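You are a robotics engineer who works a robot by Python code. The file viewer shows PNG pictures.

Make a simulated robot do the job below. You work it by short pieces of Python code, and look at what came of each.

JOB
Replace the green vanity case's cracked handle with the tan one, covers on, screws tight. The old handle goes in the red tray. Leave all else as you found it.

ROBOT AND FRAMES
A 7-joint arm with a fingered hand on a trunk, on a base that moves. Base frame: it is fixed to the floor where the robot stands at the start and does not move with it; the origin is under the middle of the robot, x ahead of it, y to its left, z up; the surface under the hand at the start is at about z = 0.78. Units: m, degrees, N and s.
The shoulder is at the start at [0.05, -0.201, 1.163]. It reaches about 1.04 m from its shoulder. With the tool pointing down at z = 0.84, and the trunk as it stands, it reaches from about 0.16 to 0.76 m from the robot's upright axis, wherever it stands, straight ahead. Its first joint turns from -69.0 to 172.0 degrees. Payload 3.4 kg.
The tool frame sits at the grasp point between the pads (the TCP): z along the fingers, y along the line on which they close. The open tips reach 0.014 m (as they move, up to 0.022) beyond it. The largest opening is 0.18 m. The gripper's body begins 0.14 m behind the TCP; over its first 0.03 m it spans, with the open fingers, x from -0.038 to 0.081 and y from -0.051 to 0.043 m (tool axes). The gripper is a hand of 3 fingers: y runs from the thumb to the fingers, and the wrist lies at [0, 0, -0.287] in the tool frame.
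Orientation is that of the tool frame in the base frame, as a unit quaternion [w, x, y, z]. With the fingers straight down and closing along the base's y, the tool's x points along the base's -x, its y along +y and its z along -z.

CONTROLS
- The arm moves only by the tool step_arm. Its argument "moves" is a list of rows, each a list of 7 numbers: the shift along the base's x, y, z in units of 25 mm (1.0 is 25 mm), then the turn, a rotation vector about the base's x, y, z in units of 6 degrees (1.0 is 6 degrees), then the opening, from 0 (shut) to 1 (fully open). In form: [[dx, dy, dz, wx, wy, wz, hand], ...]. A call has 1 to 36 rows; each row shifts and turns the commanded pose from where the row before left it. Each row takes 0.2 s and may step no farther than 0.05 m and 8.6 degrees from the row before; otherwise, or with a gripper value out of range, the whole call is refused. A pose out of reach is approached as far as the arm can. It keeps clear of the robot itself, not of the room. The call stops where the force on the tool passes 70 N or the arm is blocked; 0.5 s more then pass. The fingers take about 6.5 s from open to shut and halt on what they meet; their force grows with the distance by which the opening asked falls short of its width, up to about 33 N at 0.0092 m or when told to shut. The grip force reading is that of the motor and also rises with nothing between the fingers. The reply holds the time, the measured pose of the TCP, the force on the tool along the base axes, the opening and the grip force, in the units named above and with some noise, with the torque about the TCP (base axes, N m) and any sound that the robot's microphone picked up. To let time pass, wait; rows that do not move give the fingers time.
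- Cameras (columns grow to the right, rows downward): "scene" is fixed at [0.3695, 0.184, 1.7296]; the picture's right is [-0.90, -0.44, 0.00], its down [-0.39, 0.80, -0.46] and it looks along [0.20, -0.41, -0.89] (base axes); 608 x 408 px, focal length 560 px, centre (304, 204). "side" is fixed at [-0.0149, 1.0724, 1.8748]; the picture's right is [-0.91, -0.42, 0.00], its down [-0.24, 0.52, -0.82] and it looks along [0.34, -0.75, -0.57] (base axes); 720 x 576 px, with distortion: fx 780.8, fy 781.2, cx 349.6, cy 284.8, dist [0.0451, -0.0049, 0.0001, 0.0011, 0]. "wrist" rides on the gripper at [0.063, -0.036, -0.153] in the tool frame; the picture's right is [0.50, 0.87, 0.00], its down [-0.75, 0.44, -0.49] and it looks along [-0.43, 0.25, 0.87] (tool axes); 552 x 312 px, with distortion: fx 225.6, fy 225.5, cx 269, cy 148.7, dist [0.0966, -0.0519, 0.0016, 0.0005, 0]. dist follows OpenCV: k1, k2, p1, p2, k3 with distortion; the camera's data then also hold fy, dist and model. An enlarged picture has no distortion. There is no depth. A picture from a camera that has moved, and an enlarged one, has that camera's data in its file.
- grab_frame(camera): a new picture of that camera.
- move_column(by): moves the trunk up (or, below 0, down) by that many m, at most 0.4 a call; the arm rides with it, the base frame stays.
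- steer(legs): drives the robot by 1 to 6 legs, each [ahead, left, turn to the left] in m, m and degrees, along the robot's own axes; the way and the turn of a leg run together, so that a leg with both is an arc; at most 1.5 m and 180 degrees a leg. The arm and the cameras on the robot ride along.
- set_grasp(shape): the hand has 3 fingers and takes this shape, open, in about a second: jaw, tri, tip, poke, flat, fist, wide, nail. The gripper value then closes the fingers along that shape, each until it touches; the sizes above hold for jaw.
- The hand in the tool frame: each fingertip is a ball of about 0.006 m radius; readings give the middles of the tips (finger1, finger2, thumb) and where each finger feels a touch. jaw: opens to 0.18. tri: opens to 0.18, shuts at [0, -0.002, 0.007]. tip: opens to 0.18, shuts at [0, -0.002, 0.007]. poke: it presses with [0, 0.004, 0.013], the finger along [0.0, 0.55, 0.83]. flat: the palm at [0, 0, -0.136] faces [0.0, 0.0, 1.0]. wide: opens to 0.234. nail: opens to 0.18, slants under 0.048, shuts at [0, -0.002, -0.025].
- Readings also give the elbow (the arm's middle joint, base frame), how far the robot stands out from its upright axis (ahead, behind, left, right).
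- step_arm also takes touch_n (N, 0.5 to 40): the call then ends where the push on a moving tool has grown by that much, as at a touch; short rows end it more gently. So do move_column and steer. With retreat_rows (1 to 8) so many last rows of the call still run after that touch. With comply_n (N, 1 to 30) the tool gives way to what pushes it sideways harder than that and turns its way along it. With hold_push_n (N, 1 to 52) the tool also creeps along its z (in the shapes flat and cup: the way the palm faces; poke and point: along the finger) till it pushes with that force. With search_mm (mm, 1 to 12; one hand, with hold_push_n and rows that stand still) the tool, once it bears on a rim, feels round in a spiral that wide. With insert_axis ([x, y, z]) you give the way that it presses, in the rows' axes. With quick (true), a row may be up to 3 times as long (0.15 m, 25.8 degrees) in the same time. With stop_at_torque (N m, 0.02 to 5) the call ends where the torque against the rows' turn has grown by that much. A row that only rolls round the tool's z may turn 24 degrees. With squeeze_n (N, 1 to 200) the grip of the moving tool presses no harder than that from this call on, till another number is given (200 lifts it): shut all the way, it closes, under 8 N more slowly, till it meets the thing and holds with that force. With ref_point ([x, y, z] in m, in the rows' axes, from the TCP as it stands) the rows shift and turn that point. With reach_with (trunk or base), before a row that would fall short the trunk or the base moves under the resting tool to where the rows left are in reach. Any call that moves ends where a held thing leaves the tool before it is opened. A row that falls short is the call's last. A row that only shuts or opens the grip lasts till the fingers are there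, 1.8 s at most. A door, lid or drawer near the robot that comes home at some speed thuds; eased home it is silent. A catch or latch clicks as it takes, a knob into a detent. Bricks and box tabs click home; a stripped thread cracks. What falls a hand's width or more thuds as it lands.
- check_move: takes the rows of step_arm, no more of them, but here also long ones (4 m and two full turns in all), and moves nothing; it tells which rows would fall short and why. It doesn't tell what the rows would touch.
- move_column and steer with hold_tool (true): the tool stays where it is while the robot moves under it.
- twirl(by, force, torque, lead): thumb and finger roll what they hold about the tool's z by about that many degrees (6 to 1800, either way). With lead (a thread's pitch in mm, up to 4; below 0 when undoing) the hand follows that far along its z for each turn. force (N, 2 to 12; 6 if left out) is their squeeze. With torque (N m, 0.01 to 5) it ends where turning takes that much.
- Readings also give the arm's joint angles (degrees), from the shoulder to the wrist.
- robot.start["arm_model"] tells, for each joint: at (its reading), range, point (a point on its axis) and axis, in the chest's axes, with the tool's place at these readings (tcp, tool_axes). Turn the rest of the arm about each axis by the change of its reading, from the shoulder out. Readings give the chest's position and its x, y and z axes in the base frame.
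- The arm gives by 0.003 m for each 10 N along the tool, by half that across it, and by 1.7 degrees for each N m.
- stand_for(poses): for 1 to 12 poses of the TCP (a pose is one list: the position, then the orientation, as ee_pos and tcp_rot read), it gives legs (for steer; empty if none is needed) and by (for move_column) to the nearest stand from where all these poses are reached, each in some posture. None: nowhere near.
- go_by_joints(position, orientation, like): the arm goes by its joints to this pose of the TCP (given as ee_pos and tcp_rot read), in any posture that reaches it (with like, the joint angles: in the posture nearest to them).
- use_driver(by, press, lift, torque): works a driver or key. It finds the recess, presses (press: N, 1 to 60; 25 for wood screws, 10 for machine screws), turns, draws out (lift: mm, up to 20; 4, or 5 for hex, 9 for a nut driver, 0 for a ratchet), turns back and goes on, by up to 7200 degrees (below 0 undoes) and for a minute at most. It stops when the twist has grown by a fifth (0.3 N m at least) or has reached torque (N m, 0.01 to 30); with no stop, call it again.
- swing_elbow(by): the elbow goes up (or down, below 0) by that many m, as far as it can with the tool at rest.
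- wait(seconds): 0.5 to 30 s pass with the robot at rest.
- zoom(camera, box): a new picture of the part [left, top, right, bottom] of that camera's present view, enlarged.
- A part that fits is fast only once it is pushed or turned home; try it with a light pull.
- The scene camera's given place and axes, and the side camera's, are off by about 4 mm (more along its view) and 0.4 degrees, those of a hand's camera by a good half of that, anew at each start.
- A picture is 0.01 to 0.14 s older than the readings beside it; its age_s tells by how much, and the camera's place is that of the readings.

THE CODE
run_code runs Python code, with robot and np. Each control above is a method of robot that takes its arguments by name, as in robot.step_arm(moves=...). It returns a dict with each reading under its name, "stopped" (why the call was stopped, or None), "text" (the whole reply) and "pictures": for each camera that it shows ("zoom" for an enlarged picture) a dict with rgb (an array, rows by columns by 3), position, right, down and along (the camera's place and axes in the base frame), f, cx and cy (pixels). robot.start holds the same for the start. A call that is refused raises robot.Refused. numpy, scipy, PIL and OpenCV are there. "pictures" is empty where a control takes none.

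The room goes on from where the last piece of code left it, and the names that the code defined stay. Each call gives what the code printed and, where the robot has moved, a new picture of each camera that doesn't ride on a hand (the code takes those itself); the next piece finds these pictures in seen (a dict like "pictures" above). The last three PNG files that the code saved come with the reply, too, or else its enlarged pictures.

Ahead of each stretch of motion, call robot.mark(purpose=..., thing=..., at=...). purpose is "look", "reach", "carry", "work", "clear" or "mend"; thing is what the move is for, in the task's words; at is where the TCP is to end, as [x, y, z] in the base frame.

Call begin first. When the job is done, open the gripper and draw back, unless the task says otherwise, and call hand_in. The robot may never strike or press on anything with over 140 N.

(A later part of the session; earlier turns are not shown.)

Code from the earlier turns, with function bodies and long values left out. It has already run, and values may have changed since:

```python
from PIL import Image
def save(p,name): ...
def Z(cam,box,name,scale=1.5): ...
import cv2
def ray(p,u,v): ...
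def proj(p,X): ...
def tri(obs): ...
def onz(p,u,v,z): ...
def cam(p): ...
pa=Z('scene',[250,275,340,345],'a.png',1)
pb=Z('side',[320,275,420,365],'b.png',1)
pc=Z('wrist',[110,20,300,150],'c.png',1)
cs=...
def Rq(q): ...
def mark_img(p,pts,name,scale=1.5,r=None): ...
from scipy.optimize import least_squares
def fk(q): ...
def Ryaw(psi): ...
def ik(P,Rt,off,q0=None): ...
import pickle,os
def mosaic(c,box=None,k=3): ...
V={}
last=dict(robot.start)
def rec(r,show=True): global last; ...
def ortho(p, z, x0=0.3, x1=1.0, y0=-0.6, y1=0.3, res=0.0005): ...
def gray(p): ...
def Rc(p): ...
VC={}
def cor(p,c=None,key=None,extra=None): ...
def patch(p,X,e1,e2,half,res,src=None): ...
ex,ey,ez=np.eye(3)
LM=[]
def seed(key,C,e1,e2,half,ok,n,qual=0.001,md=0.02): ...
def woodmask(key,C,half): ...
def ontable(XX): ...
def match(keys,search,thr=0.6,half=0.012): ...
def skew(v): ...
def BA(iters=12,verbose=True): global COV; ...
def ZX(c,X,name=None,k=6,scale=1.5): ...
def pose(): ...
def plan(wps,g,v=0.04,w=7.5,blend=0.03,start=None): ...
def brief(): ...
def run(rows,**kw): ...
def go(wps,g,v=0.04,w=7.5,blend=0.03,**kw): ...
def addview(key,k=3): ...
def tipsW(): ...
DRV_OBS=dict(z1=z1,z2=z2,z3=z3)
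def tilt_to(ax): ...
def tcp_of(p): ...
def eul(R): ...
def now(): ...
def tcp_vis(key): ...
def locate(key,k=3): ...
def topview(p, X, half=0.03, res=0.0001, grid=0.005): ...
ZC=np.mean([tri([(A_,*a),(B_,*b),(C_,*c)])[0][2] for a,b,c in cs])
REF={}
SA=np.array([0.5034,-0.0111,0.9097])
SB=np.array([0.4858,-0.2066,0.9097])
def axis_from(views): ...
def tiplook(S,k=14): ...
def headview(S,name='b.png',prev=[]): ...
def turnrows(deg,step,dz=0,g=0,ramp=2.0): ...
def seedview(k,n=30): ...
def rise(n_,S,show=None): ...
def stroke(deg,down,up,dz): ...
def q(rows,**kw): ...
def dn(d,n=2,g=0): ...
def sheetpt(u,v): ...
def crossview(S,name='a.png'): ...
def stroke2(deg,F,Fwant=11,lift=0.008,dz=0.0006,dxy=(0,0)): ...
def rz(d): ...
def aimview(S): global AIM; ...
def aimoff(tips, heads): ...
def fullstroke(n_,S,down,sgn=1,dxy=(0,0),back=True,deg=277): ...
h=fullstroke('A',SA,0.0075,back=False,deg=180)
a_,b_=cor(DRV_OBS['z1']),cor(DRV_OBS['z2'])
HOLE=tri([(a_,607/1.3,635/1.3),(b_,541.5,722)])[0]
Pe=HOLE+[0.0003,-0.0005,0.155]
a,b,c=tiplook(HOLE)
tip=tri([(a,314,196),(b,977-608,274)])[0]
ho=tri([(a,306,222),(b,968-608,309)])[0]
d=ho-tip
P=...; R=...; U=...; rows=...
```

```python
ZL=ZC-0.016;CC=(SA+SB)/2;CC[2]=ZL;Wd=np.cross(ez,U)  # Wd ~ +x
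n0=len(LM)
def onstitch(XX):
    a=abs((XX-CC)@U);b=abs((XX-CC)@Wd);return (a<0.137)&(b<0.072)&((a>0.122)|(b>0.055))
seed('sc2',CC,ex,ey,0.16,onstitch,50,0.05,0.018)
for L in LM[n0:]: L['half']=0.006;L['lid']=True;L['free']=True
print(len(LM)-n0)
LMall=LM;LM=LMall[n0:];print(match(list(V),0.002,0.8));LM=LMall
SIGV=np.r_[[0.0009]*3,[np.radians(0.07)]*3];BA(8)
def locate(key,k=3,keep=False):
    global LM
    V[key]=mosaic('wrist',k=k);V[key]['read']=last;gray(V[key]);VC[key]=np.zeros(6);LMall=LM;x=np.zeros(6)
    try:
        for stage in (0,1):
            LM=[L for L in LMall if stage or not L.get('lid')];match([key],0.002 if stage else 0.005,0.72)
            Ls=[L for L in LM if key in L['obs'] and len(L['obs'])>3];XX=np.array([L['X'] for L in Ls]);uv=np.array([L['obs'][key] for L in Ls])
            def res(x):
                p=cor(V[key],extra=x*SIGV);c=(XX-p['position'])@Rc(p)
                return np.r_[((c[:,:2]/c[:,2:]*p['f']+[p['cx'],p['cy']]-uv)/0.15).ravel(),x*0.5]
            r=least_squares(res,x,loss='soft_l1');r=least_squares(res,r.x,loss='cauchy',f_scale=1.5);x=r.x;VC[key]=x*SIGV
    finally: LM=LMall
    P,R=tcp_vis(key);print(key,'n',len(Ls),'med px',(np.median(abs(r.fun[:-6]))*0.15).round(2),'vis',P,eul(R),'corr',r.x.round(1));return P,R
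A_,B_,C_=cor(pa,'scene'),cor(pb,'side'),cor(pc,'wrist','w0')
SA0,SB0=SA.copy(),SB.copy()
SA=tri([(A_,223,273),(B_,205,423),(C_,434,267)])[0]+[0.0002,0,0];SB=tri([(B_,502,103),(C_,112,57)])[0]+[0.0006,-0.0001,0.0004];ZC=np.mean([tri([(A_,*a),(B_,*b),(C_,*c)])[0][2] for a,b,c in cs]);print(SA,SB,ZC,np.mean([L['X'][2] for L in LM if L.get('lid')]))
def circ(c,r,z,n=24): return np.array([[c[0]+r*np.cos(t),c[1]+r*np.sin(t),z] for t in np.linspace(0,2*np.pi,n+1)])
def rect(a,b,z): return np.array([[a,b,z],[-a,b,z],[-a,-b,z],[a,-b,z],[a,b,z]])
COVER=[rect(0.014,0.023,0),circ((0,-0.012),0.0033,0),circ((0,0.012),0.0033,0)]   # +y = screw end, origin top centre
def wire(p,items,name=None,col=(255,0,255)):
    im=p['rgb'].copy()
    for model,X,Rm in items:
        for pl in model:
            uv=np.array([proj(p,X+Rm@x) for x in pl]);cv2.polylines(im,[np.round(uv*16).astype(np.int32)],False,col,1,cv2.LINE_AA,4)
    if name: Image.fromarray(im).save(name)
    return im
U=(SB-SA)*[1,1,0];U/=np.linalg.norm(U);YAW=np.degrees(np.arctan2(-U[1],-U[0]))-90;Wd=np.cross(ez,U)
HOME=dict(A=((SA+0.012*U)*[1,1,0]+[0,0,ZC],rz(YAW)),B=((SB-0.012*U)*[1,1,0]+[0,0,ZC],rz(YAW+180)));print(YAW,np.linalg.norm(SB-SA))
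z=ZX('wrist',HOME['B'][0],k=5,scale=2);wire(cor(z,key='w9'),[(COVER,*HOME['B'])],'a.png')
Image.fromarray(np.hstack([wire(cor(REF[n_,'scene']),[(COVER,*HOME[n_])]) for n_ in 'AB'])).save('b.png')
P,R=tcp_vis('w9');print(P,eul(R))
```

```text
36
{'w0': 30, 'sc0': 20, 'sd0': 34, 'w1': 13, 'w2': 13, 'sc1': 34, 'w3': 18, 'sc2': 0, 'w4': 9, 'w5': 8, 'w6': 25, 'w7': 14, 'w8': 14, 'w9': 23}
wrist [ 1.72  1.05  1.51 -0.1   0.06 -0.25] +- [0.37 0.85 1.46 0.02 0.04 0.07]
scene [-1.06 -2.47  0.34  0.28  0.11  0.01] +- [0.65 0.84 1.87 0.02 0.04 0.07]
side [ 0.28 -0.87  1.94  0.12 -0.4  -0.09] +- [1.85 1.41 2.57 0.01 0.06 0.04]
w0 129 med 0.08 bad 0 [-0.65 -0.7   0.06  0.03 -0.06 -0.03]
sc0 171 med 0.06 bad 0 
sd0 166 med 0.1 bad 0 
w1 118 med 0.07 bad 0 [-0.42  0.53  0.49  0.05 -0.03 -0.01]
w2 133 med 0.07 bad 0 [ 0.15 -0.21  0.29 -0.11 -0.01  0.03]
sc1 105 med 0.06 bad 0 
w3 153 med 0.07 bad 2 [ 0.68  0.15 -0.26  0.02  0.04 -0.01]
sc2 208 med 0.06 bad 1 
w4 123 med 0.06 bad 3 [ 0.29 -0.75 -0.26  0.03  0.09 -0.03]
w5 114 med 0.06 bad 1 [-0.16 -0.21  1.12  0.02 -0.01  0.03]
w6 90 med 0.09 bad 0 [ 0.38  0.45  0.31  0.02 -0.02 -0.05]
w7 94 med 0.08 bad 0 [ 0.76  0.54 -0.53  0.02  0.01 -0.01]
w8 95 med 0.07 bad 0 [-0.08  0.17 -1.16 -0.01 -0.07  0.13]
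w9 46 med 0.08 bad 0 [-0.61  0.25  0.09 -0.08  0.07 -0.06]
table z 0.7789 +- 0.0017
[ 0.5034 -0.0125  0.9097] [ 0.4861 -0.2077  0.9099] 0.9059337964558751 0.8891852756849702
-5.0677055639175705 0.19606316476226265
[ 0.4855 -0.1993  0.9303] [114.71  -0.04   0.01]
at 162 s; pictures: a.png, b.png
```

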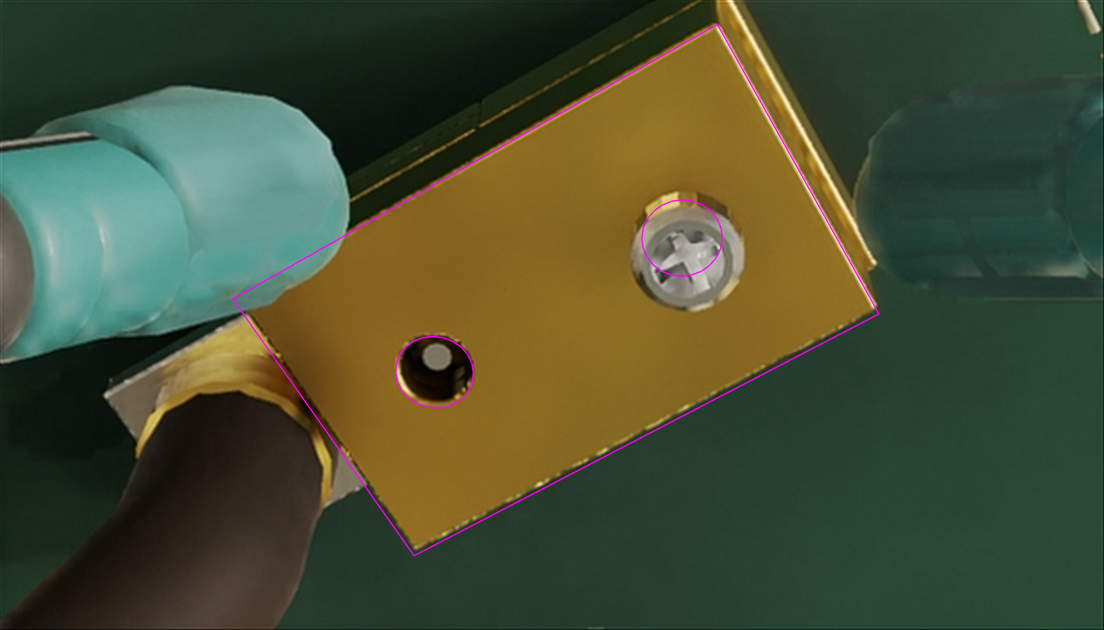

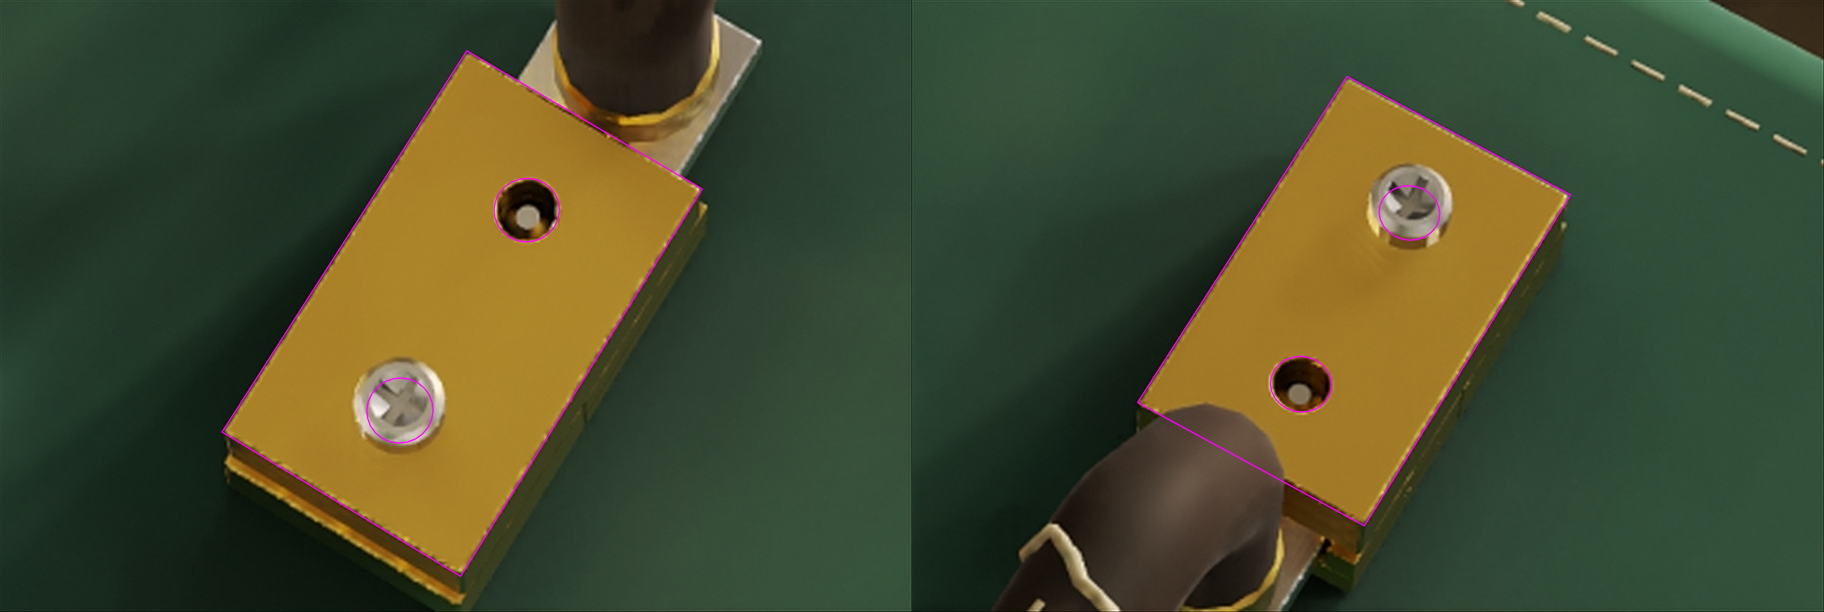

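```python
GB=SB-0.0061*U;GB[2]=ZC+0.004
r=q(plan([(GB,Ryaw(120+YAW))],0.255,v=0.012,start=(P,R))+[[0]*6+[0.255]])
P,R=locate('w10');print(GB,P-GB)
def tipsV(P,R): return [P+R@np.array(t) for t in last['fingertips']]
z=ZX('wrist',P+R@[0,0,0.007],k=4,scale=2);mark_img(cor(z,key='w10'),tipsV(P,R),'a.png',1,0.006)
z=ZX('side',P+R@[0,0,0.007],k=12);mark_img(cor(z),tipsV(P,R),'b.png',1,0.006)
```

```text
162.7 [ 0.4851 -0.2013  0.9103] [114.71  -0.02   0.11] F [-0.4, 0.0, 0.2] T [-0.06, 0.0, 0.0] gap 0.0454 []
w10 n 44 med px 0.05 vis [ 0.4856 -0.2019  0.9106] [114.7   -0.04   0.05] corr [ 0.1 -0.4 -0.7  0.7  0.4  0.3]
[ 0.4866 -0.2017  0.9099] [-0.001  -0.0002  0.0006]
at 163 s; pictures: scene, side, a.png, b.png
```

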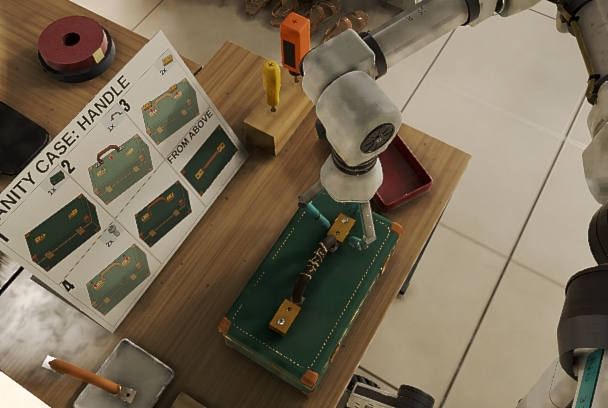

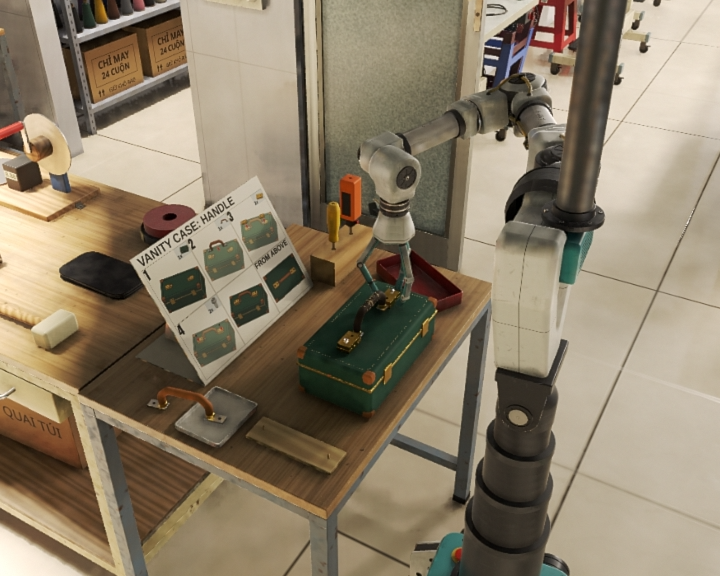

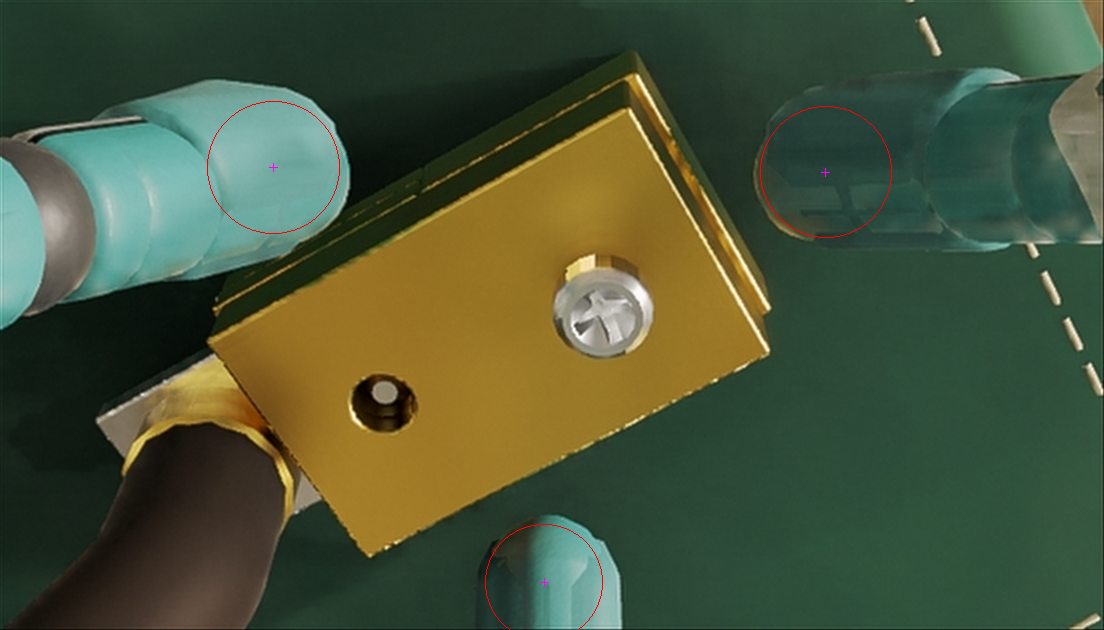

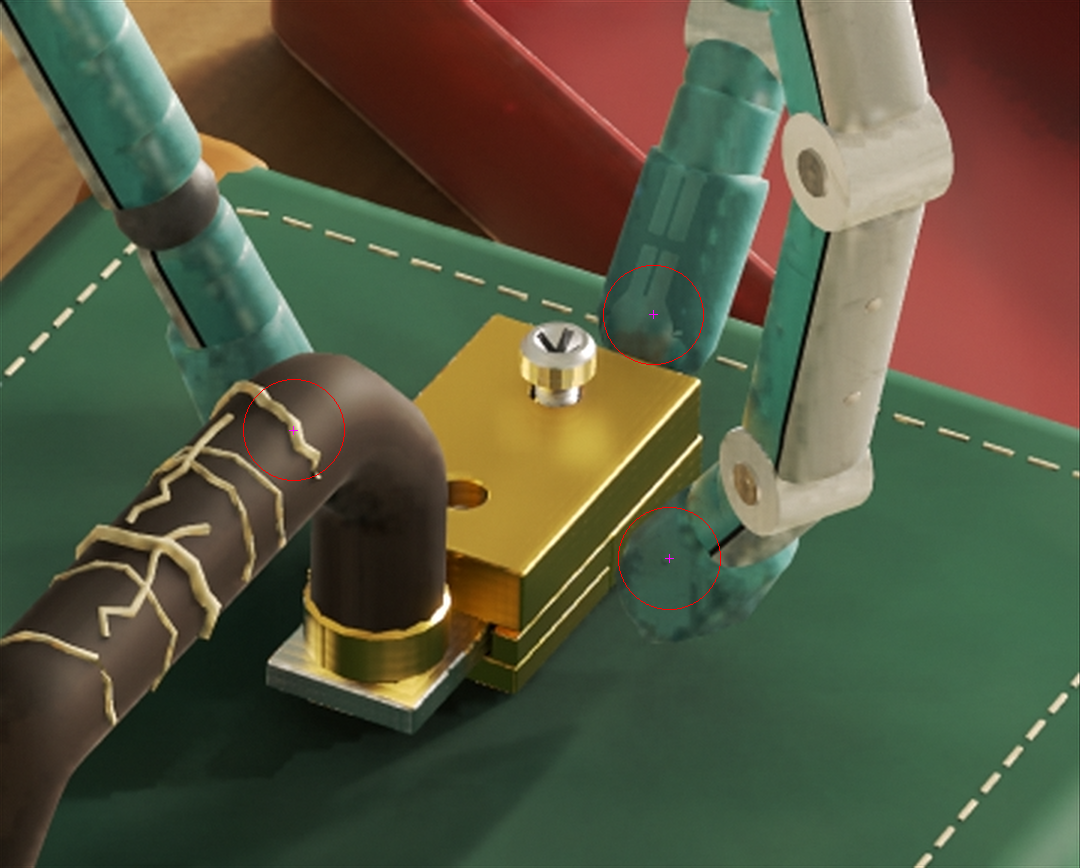

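```python
r=q([[0.03,0,0,0,0,0,0.2],[0]*7],squeeze_n=8);brief()
robot.mark(purpose='carry',thing='right cover with its screw, to the bench',at=[0.672,-0.19,0.791])
r=q(dn(-0.014,4),touch_n=4);brief()
P,R=now()
z=ZX('wrist',P+R@[0,0,0.007],'a.png',k=4,scale=2)
z=ZX('side',P+R@[0,0,0.014],'b.png',k=12)
```

```text
164.4 [ 0.4855 -0.201   0.9095] [114.7   -0.07   0.03] F [-0.4, -2.1, 1.3] T [-0.04, 0.02, 0.04] gap 0.0307 []
t 164.4 P [ 0.4865 -0.2015  0.9103] yaw,ry,rx [114.75  -0.06   0.1 ] F [-0.4, -2.1, 1.3] T [-0.04, 0.02, 0.04] gap 0.0307 grip 7.9 STOP: None
   tips [[0.016, 0.0098, 0.0069], [-0.0183, 0.0113, 0.0068], [0.0009, -0.0199, 0.0063]] q [92.2, 69.8, -100.7, 126.9, -96.3, 81.9, 33.0]
    touch: [[0.0139, 0.0092, 0.0069], [-0.0157, 0.0082, 0.0067], [-0.0014, -0.0169, 0.0071]]
    joints allow a turn about the tool's z of: [140.0, -200.0]
165.8 [ 0.4866 -0.2012  0.9248] [114.72  -0.14   0.01] F [-0.2, -0.3, -1.3] T [0.02, -0.02, 0.0] gap 0.0305 []
t 165.8 P [ 0.4872 -0.2021  0.924 ] yaw,ry,rx [114.75  -0.06   0.1 ] F [-0.2, -0.3, -1.3] T [0.02, -0.02, 0.0] gap 0.0305 grip 8.0 STOP: None
   tips [[0.0157, 0.0104, 0.0068], [-0.0183, 0.0113, 0.0068], [-0.001, -0.0211, 0.0067]] q [93.4, 70.2, -99.5, 127.3, -94.6, 83.5, 32.8]
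    touch: [[0.0133, 0.0091, 0.0072], [-0.0162, 0.0073, 0.0066], [-0.0017, -0.0173, 0.0067]]
    joints allow a turn about the tool's z of: [140.0, -200.0]
at 166 s; pictures: scene, side, a.png, b.png
```

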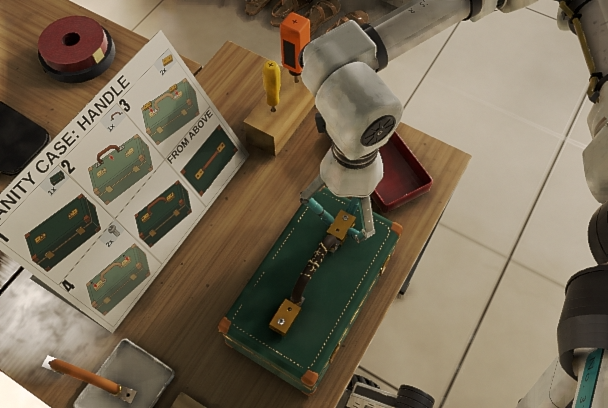

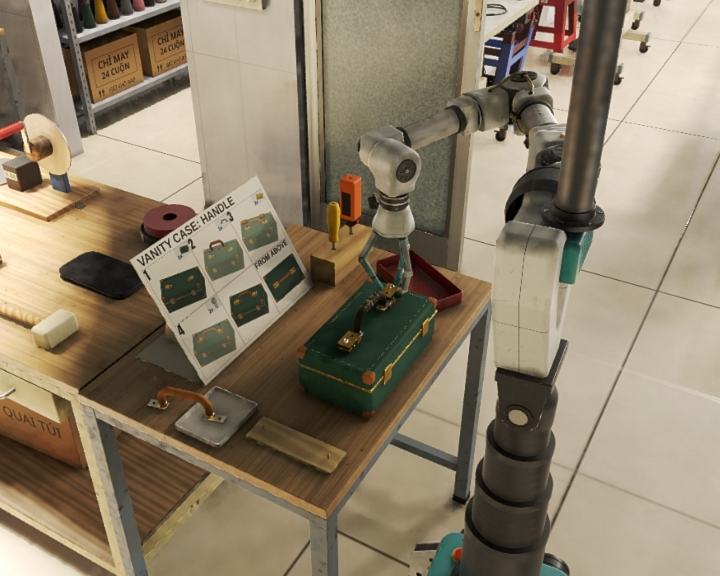

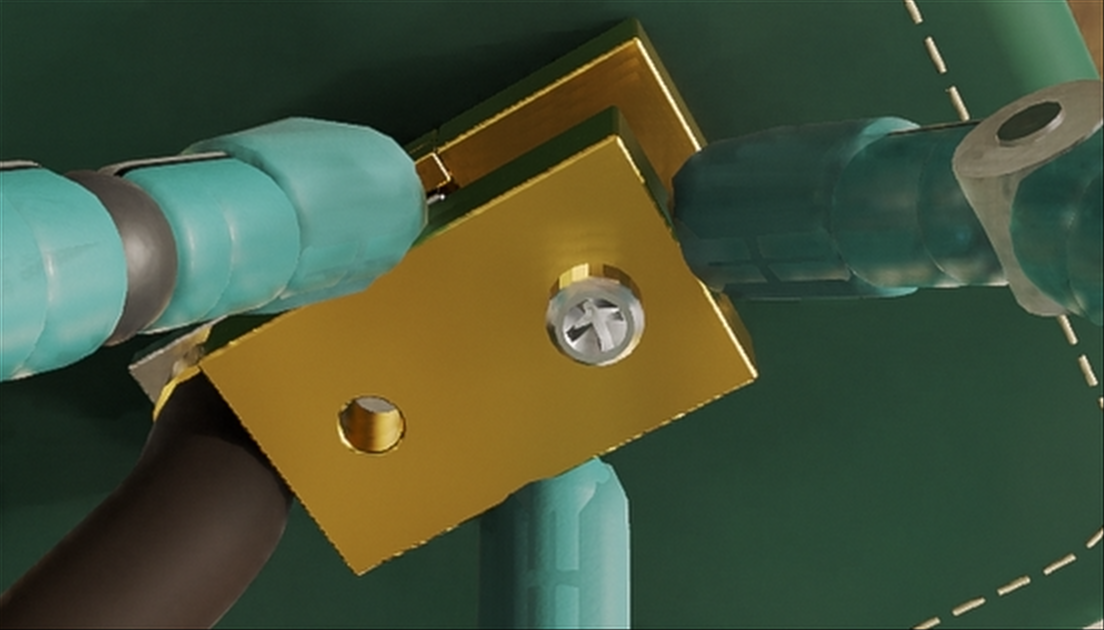

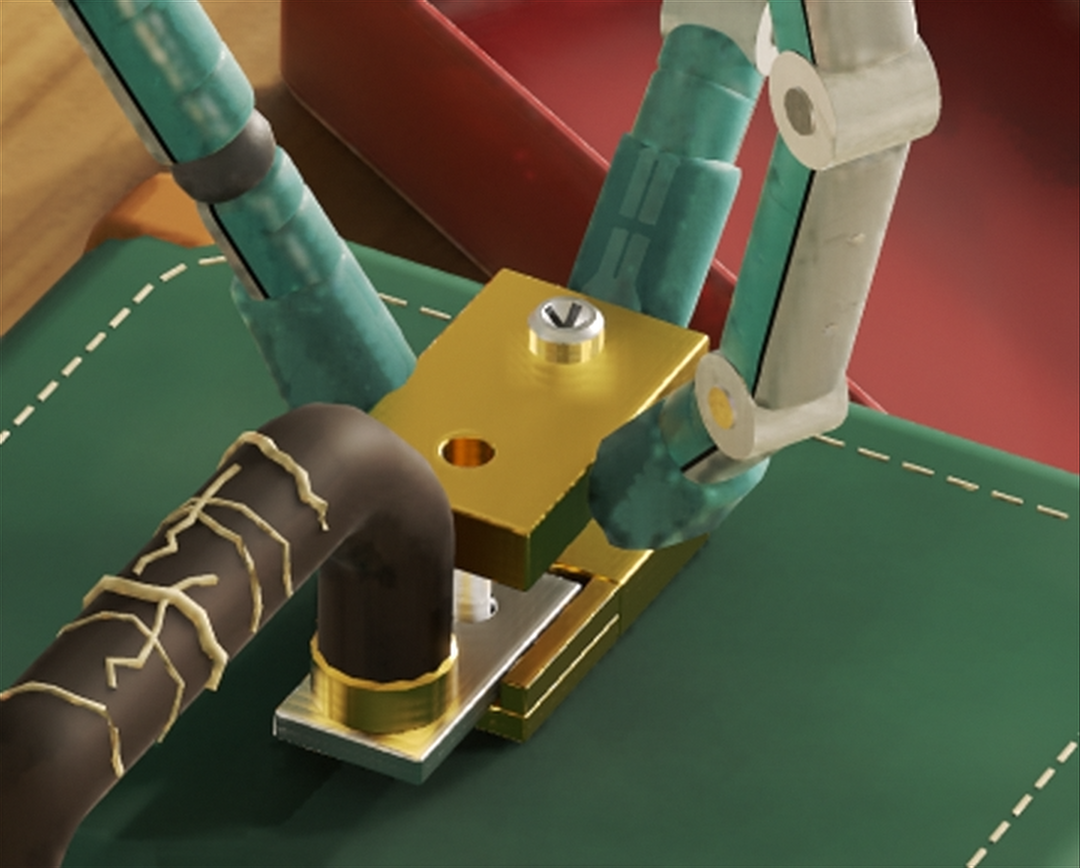

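```python
PARK=dict(B=np.array([0.670,-0.19]),A=np.array([0.682,-0.05]))
P,R=now()
r=q(plan([(P+[0.012,-0.004,0.018],None),([0.655,-0.19,0.935],None),([*PARK['B'],0.87],None),([*PARK['B'],0.803],Ryaw(120+YAW))],0,v=0.035,blend=0.04,start=(P,R)))
r=q(dn(0.012,5),touch_n=2.5)
P,R=now();z=ZX('wrist',P+R@[0,0,0.007],'a.png',k=4,scale=2)
z=ZX('side',P+R@[0,0,0.014],'b.png',k=12)
```

```text
168.7 [ 0.6704 -0.1894  0.8031] [115.22   0.1    0.15] F [-0.9, 0.2, -1.3] T [0.01, 0.0, 0.04] gap 0.0309 []
170.3 [ 0.6697 -0.1901  0.7939] [115.14  -0.03   0.11] F [0.6, -0.4, -1.6] T [0.0, 0.03, -0.01] gap 0.0314 ["stopped in row 5: the force on the tool changed by as much as was asked; the commanded pose now lies on the row's line, as far along as the tool got"]
at 170 s; pictures: scene, side, a.png, b.png
```

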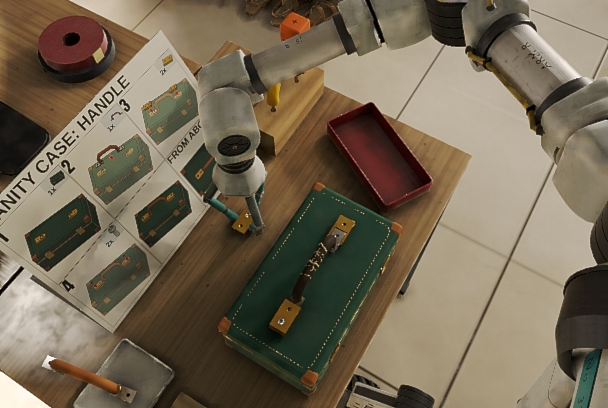

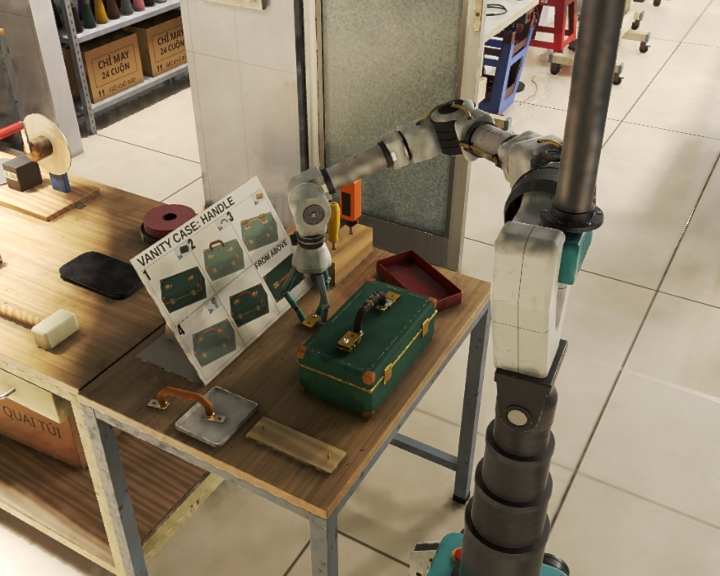

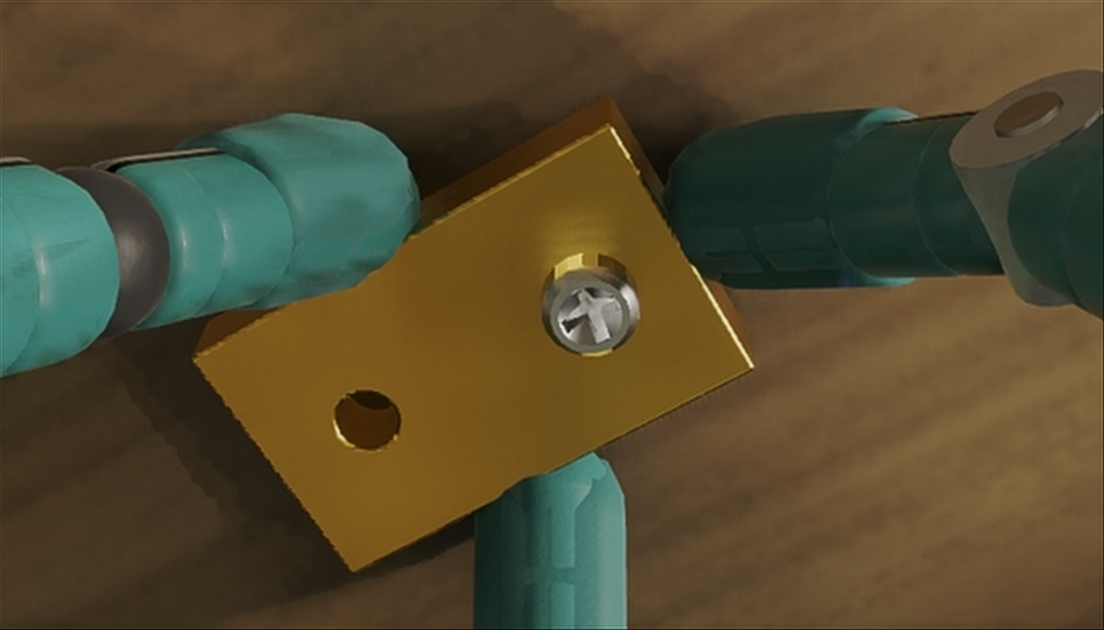

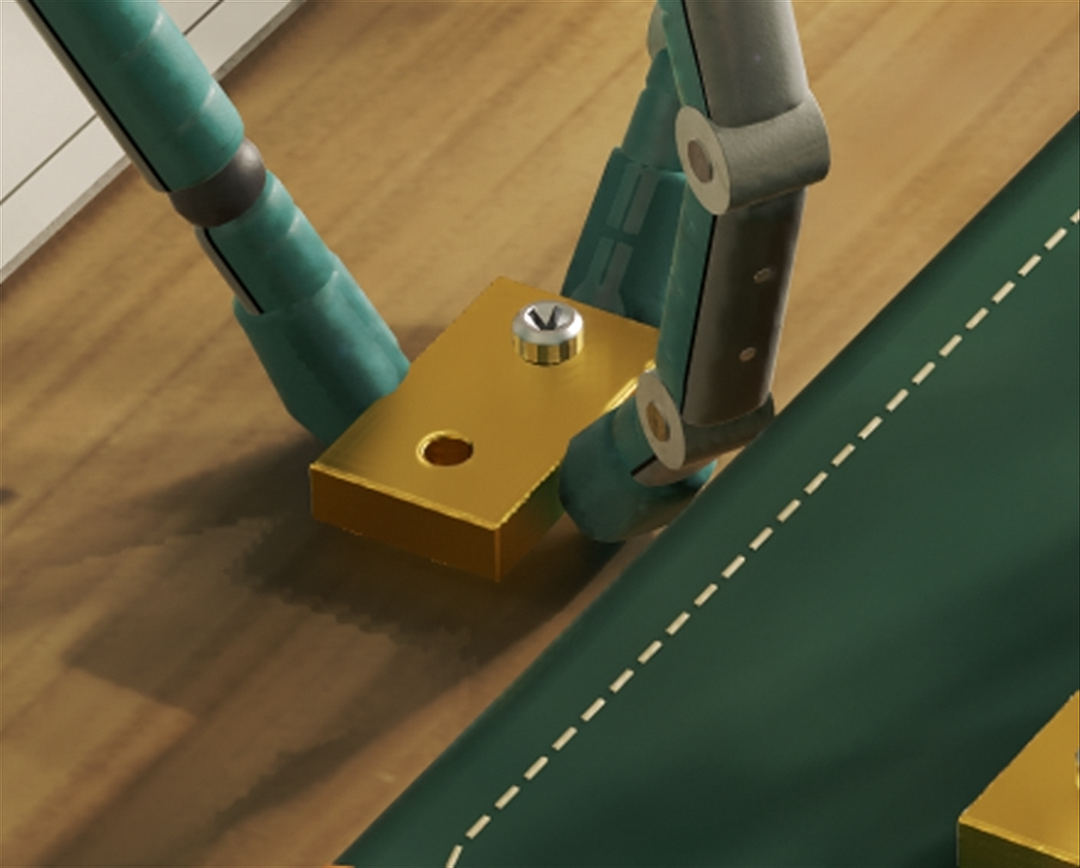

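```python
robot.mark(purpose='clear',thing='right cover',at=[0.67,-0.19,0.85])
r=q([[0]*6+[0.255]])
GA=SA+0.0061*U;GA[2]=ZC+0.0062
P,R=now()
robot.mark(purpose='reach',thing='left cover',at=[float(x) for x in GA])
rows=plan([(P+[0,0,0.06],None),([0.635,-0.06,0.965],Ryaw(150)),(GA+[0.012,0.004,0.06],Ryaw(180+YAW)),(GA+[0,0,0.018],None)],0.255,v=0.04,blend=0.04,start=(P,R))
r=q(rows+[[0]*6+[0.255]])
P,R=locate('w11')
z=ZX('wrist',HOME['A'][0],k=4,scale=2);wire(cor(z,key='w11'),[(COVER,*HOME['A'])],'a.png')
z=ZX('side',[0.67,-0.185,0.785],'b.png',k=14,scale=1)
```

```text
171.6 [ 0.6702 -0.1897  0.7942] [115.13  -0.04   0.15] F [0.4, 0.0, 1.9] T [-0.07, 0.0, -0.01] gap 0.0464 ['mean force: [0.18, 0.26, 0.34]']
175.3 [ 0.5029 -0.0239  0.93  ] [174.75   0.27  -0.3 ] F [-0.4, 0.5, 0.0] T [0.02, 0.03, 0.0] gap 0.0463 []
w11 n 61 med px 0.07 vis [ 0.5026 -0.022   0.9302] [174.69   0.33  -0.34] corr [-1.9 -0.6 -0.5 -0.9 -0.3  0.8]
at 175 s; pictures: scene, side, a.png, b.png
```

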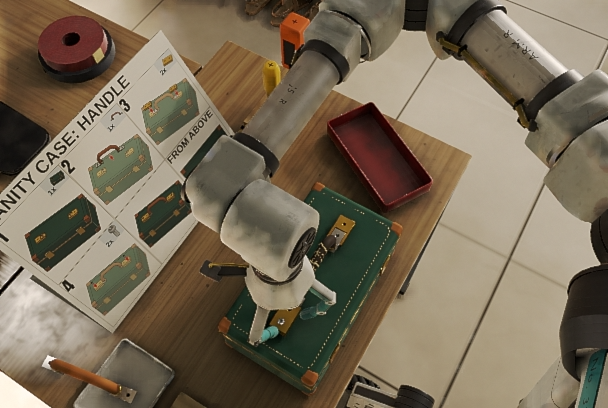

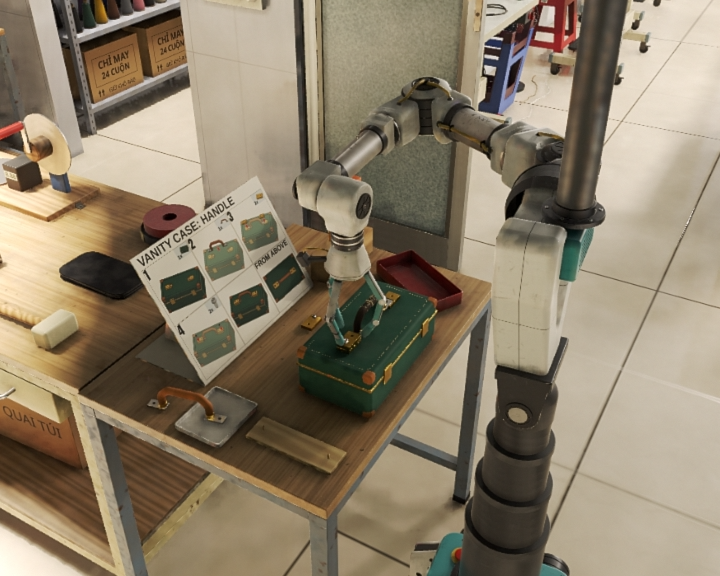

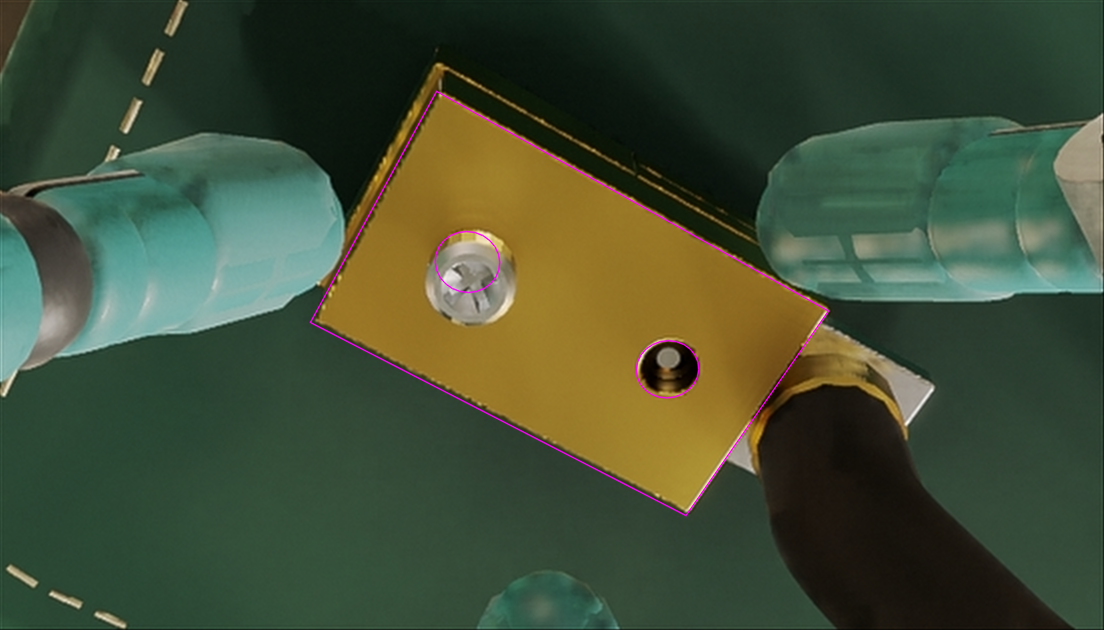

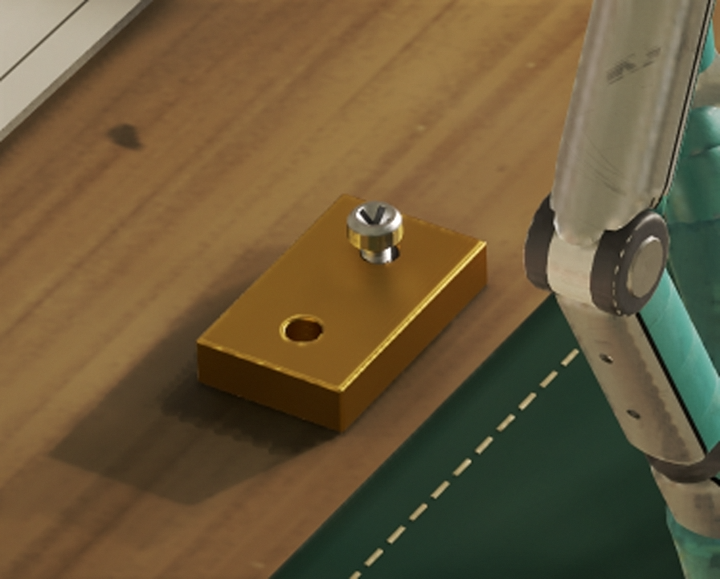

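```python
r=q(plan([(GA+[0,0,0.008],Ryaw(180+YAW)),(GA,None)],0.255,v=0.012,blend=0.004,start=(P,R))+[[0]*6+[0.255]])
P,R=locate('w12');d=GA-P;print(d)
if np.linalg.norm(d)<0.003:
    r=q([[*map(float,d/0.025*(np.linalg.norm(d)>0.0008)),0,0,0,0.22],[0]*7],squeeze_n=8);brief()
    robot.mark(purpose='carry',thing='left cover with its screw, to the bench',at=[0.682,-0.05,0.794])
    r=q(dn(-0.014,4),touch_n=4);brief()
P,R=now()
z=ZX('wrist',P+R@[0,0,0.007],'a.png',k=4,scale=2)
z=ZX('side',P+R@[0,0,0.014],'b.png',k=12,scale=1)
```

```text
176.5 [ 0.5022 -0.0169  0.9122] [175.15  -0.07   0.02] F [0.3, 0.8, -0.1] T [0.03, 0.0, -0.01] gap 0.0463 []
w12 n 56 med px 0.08 vis [ 0.503  -0.0166  0.9118] [175.19  -0.14  -0.  ] corr [-0.1 -0.8  0.   0.7  0.9 -0.1]
[-0.0001 -0.0019  0.0004]
178.2 [ 0.5028 -0.0175  0.9112] [175.13  -0.15   0.06] F [-0.1, 2.6, -0.3] T [0.08, 0.0, 0.02] gap 0.0319 []
t 178.2 P [ 0.503  -0.0168  0.9119] yaw,ry,rx [175.19  -0.12   0.11] F [-0.1, 2.6, -0.3] T [0.08, 0.0, 0.02] gap 0.0319 grip 7.9 STOP: None
   tips [[0.0181, 0.0084, 0.0063], [-0.0176, 0.0096, 0.0061], [-0.0003, -0.019, 0.0058]] q [91.0, 37.0, -99.7, 119.1, -95.6, 81.5, -2.5]
    touch: [[0.0142, 0.0088, 0.0058], [-0.0136, 0.0101, 0.006], [0.0, -0.0147, 0.0062]]
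    joints allow a turn about the tool's z of: [170.0, -170.0]
179.6 [ 0.5026 -0.0177  0.9269] [175.2   -0.26   0.08] F [-0.1, 0.7, -0.6] T [0.03, -0.02, 0.02] gap 0.0303 []
t 179.6 P [ 0.5031 -0.0174  0.9264] yaw,ry,rx [175.19  -0.12   0.11] F [-0.1, 0.7, -0.6] T [0.03, -0.02, 0.02] gap 0.0303 grip 7.9 STOP: None
   tips [[0.0181, 0.0084, 0.0063], [-0.0176, 0.0096, 0.0061], [-0.0001, -0.0166, 0.0067]] q [92.1, 37.3, -98.7, 119.5, -94.0, 82.6, -2.6]
    touch: [[0.0141, 0.0089, 0.0062], [-0.0135, 0.0099, 0.0057], [0.0003, -0.0123, 0.0058]]
    joints allow a turn about the tool's z of: [170.0, -160.0]
at 180 s; pictures: scene, side, a.png, b.png
```

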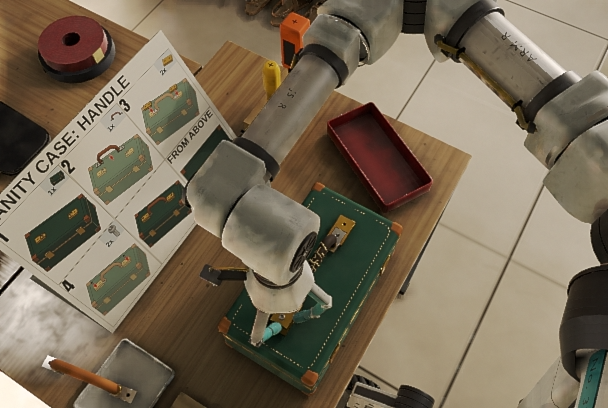

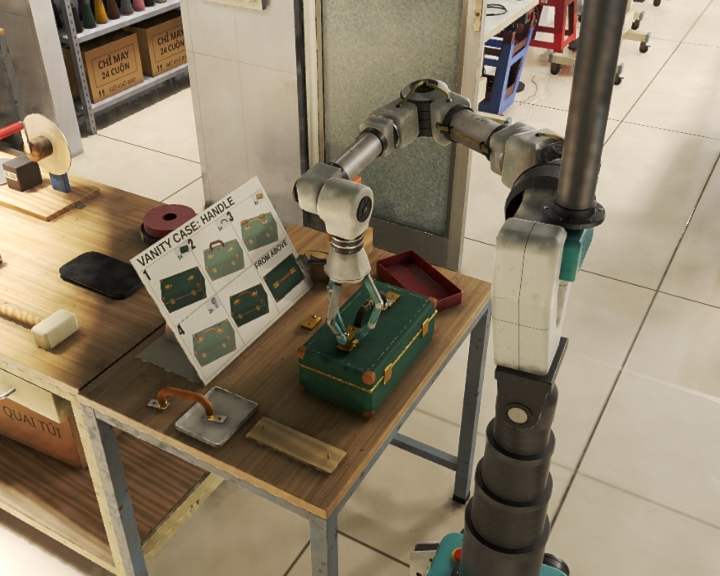

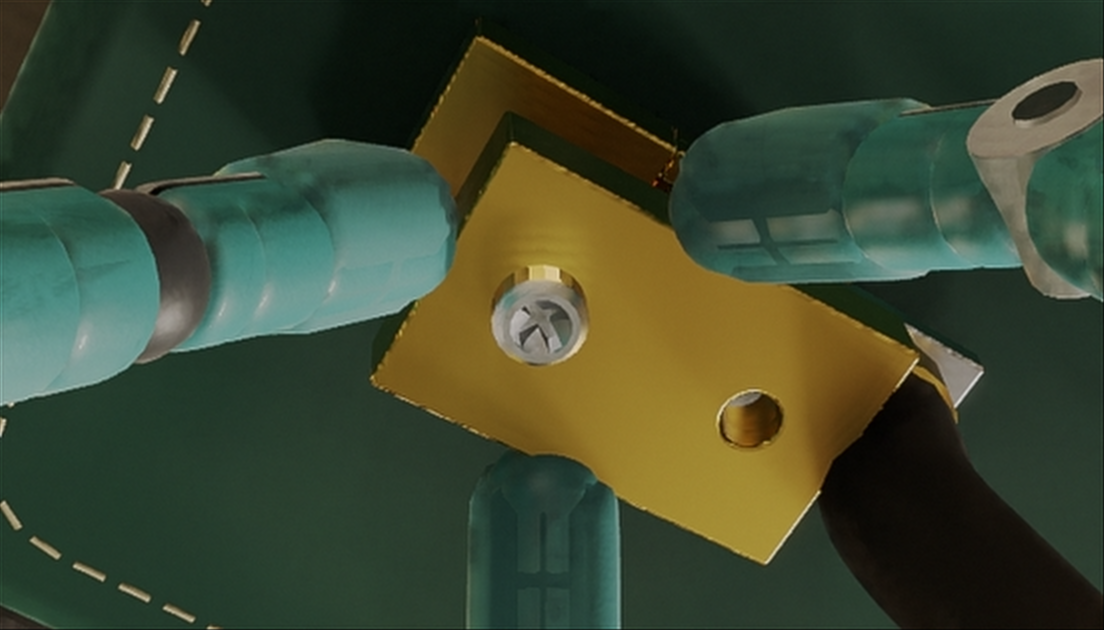

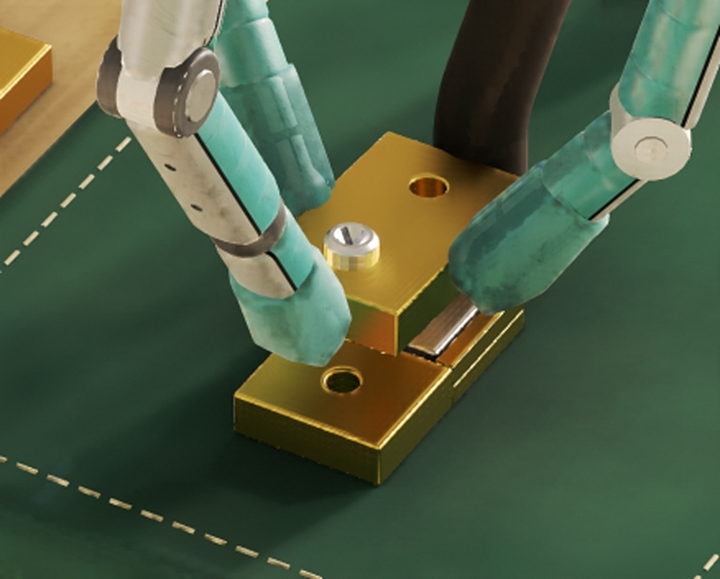

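```python
P,R=now()
r=q(plan([(P+[0.012,0.008,0.018],None),([0.667,-0.045,0.937],None),([*PARK['A'],0.87],None),([*PARK['A'],0.801],Ryaw(180+YAW))],0,v=0.035,blend=0.04,start=(P,R)))
r=q(dn(0.010,5),touch_n=3)
P,R=now()
if P[2]<0.796:
    robot.mark(purpose='clear',thing='left cover',at=[0.682,-0.05,0.85])
    r=q([[0]*6+[0.255]])
z=ZX('wrist',P+R@[0,0,0.007],'a.png',k=4,scale=1)
CC=(SA+SB)/2;CC[2]=0.92
def planeview(p,X,e1,e2,half,res,grid=0.01):
    im=patch(p,np.array(X,float),e1,e2,half,res,src=p['rgb']).copy();n=im.shape[0]//2;st=int(round(grid/res))
    for i in range(n%st,im.shape[0],st):
        for j in range(n%st,im.shape[0],st): cv2.circle(im,(j,i),1,(255,0,255),-1)
    cv2.drawMarker(im,(n,n),(255,0,0),cv2.MARKER_CROSS,9);return im
Image.fromarray(np.vstack([planeview(cor(V[k],key=k),CC,U,-ez,0.11,0.0002)[300:750] for k in ('w4','w3')])).save('b.png')
```

```text
182.5 [ 0.6814 -0.0484  0.7996] [174.64   0.23   0.02] F [-0.5, 0.1, -1.6] T [0.01, 0.01, 0.02] gap 0.0296 []
184.2 [ 0.6811 -0.0505  0.7941] [174.67   0.2   -0.  ] F [0.7, 1.0, -0.8] T [0.0, 0.04, 0.02] gap 0.0296 ["stopped in row 5: the force on the tool changed by as much as was asked; the commanded pose now lies on the row's line, as far along as the tool got"]
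185.9 [ 0.682  -0.0499  0.7935] [174.69   0.15   0.1 ] F [-0.1, -0.3, 2.5] T [-0.04, -0.04, -0.02] gap 0.0457 ['mean force: [-0.19, -0.1, 1.07]']
at 186 s; pictures: scene, side, a.png, b.png
```

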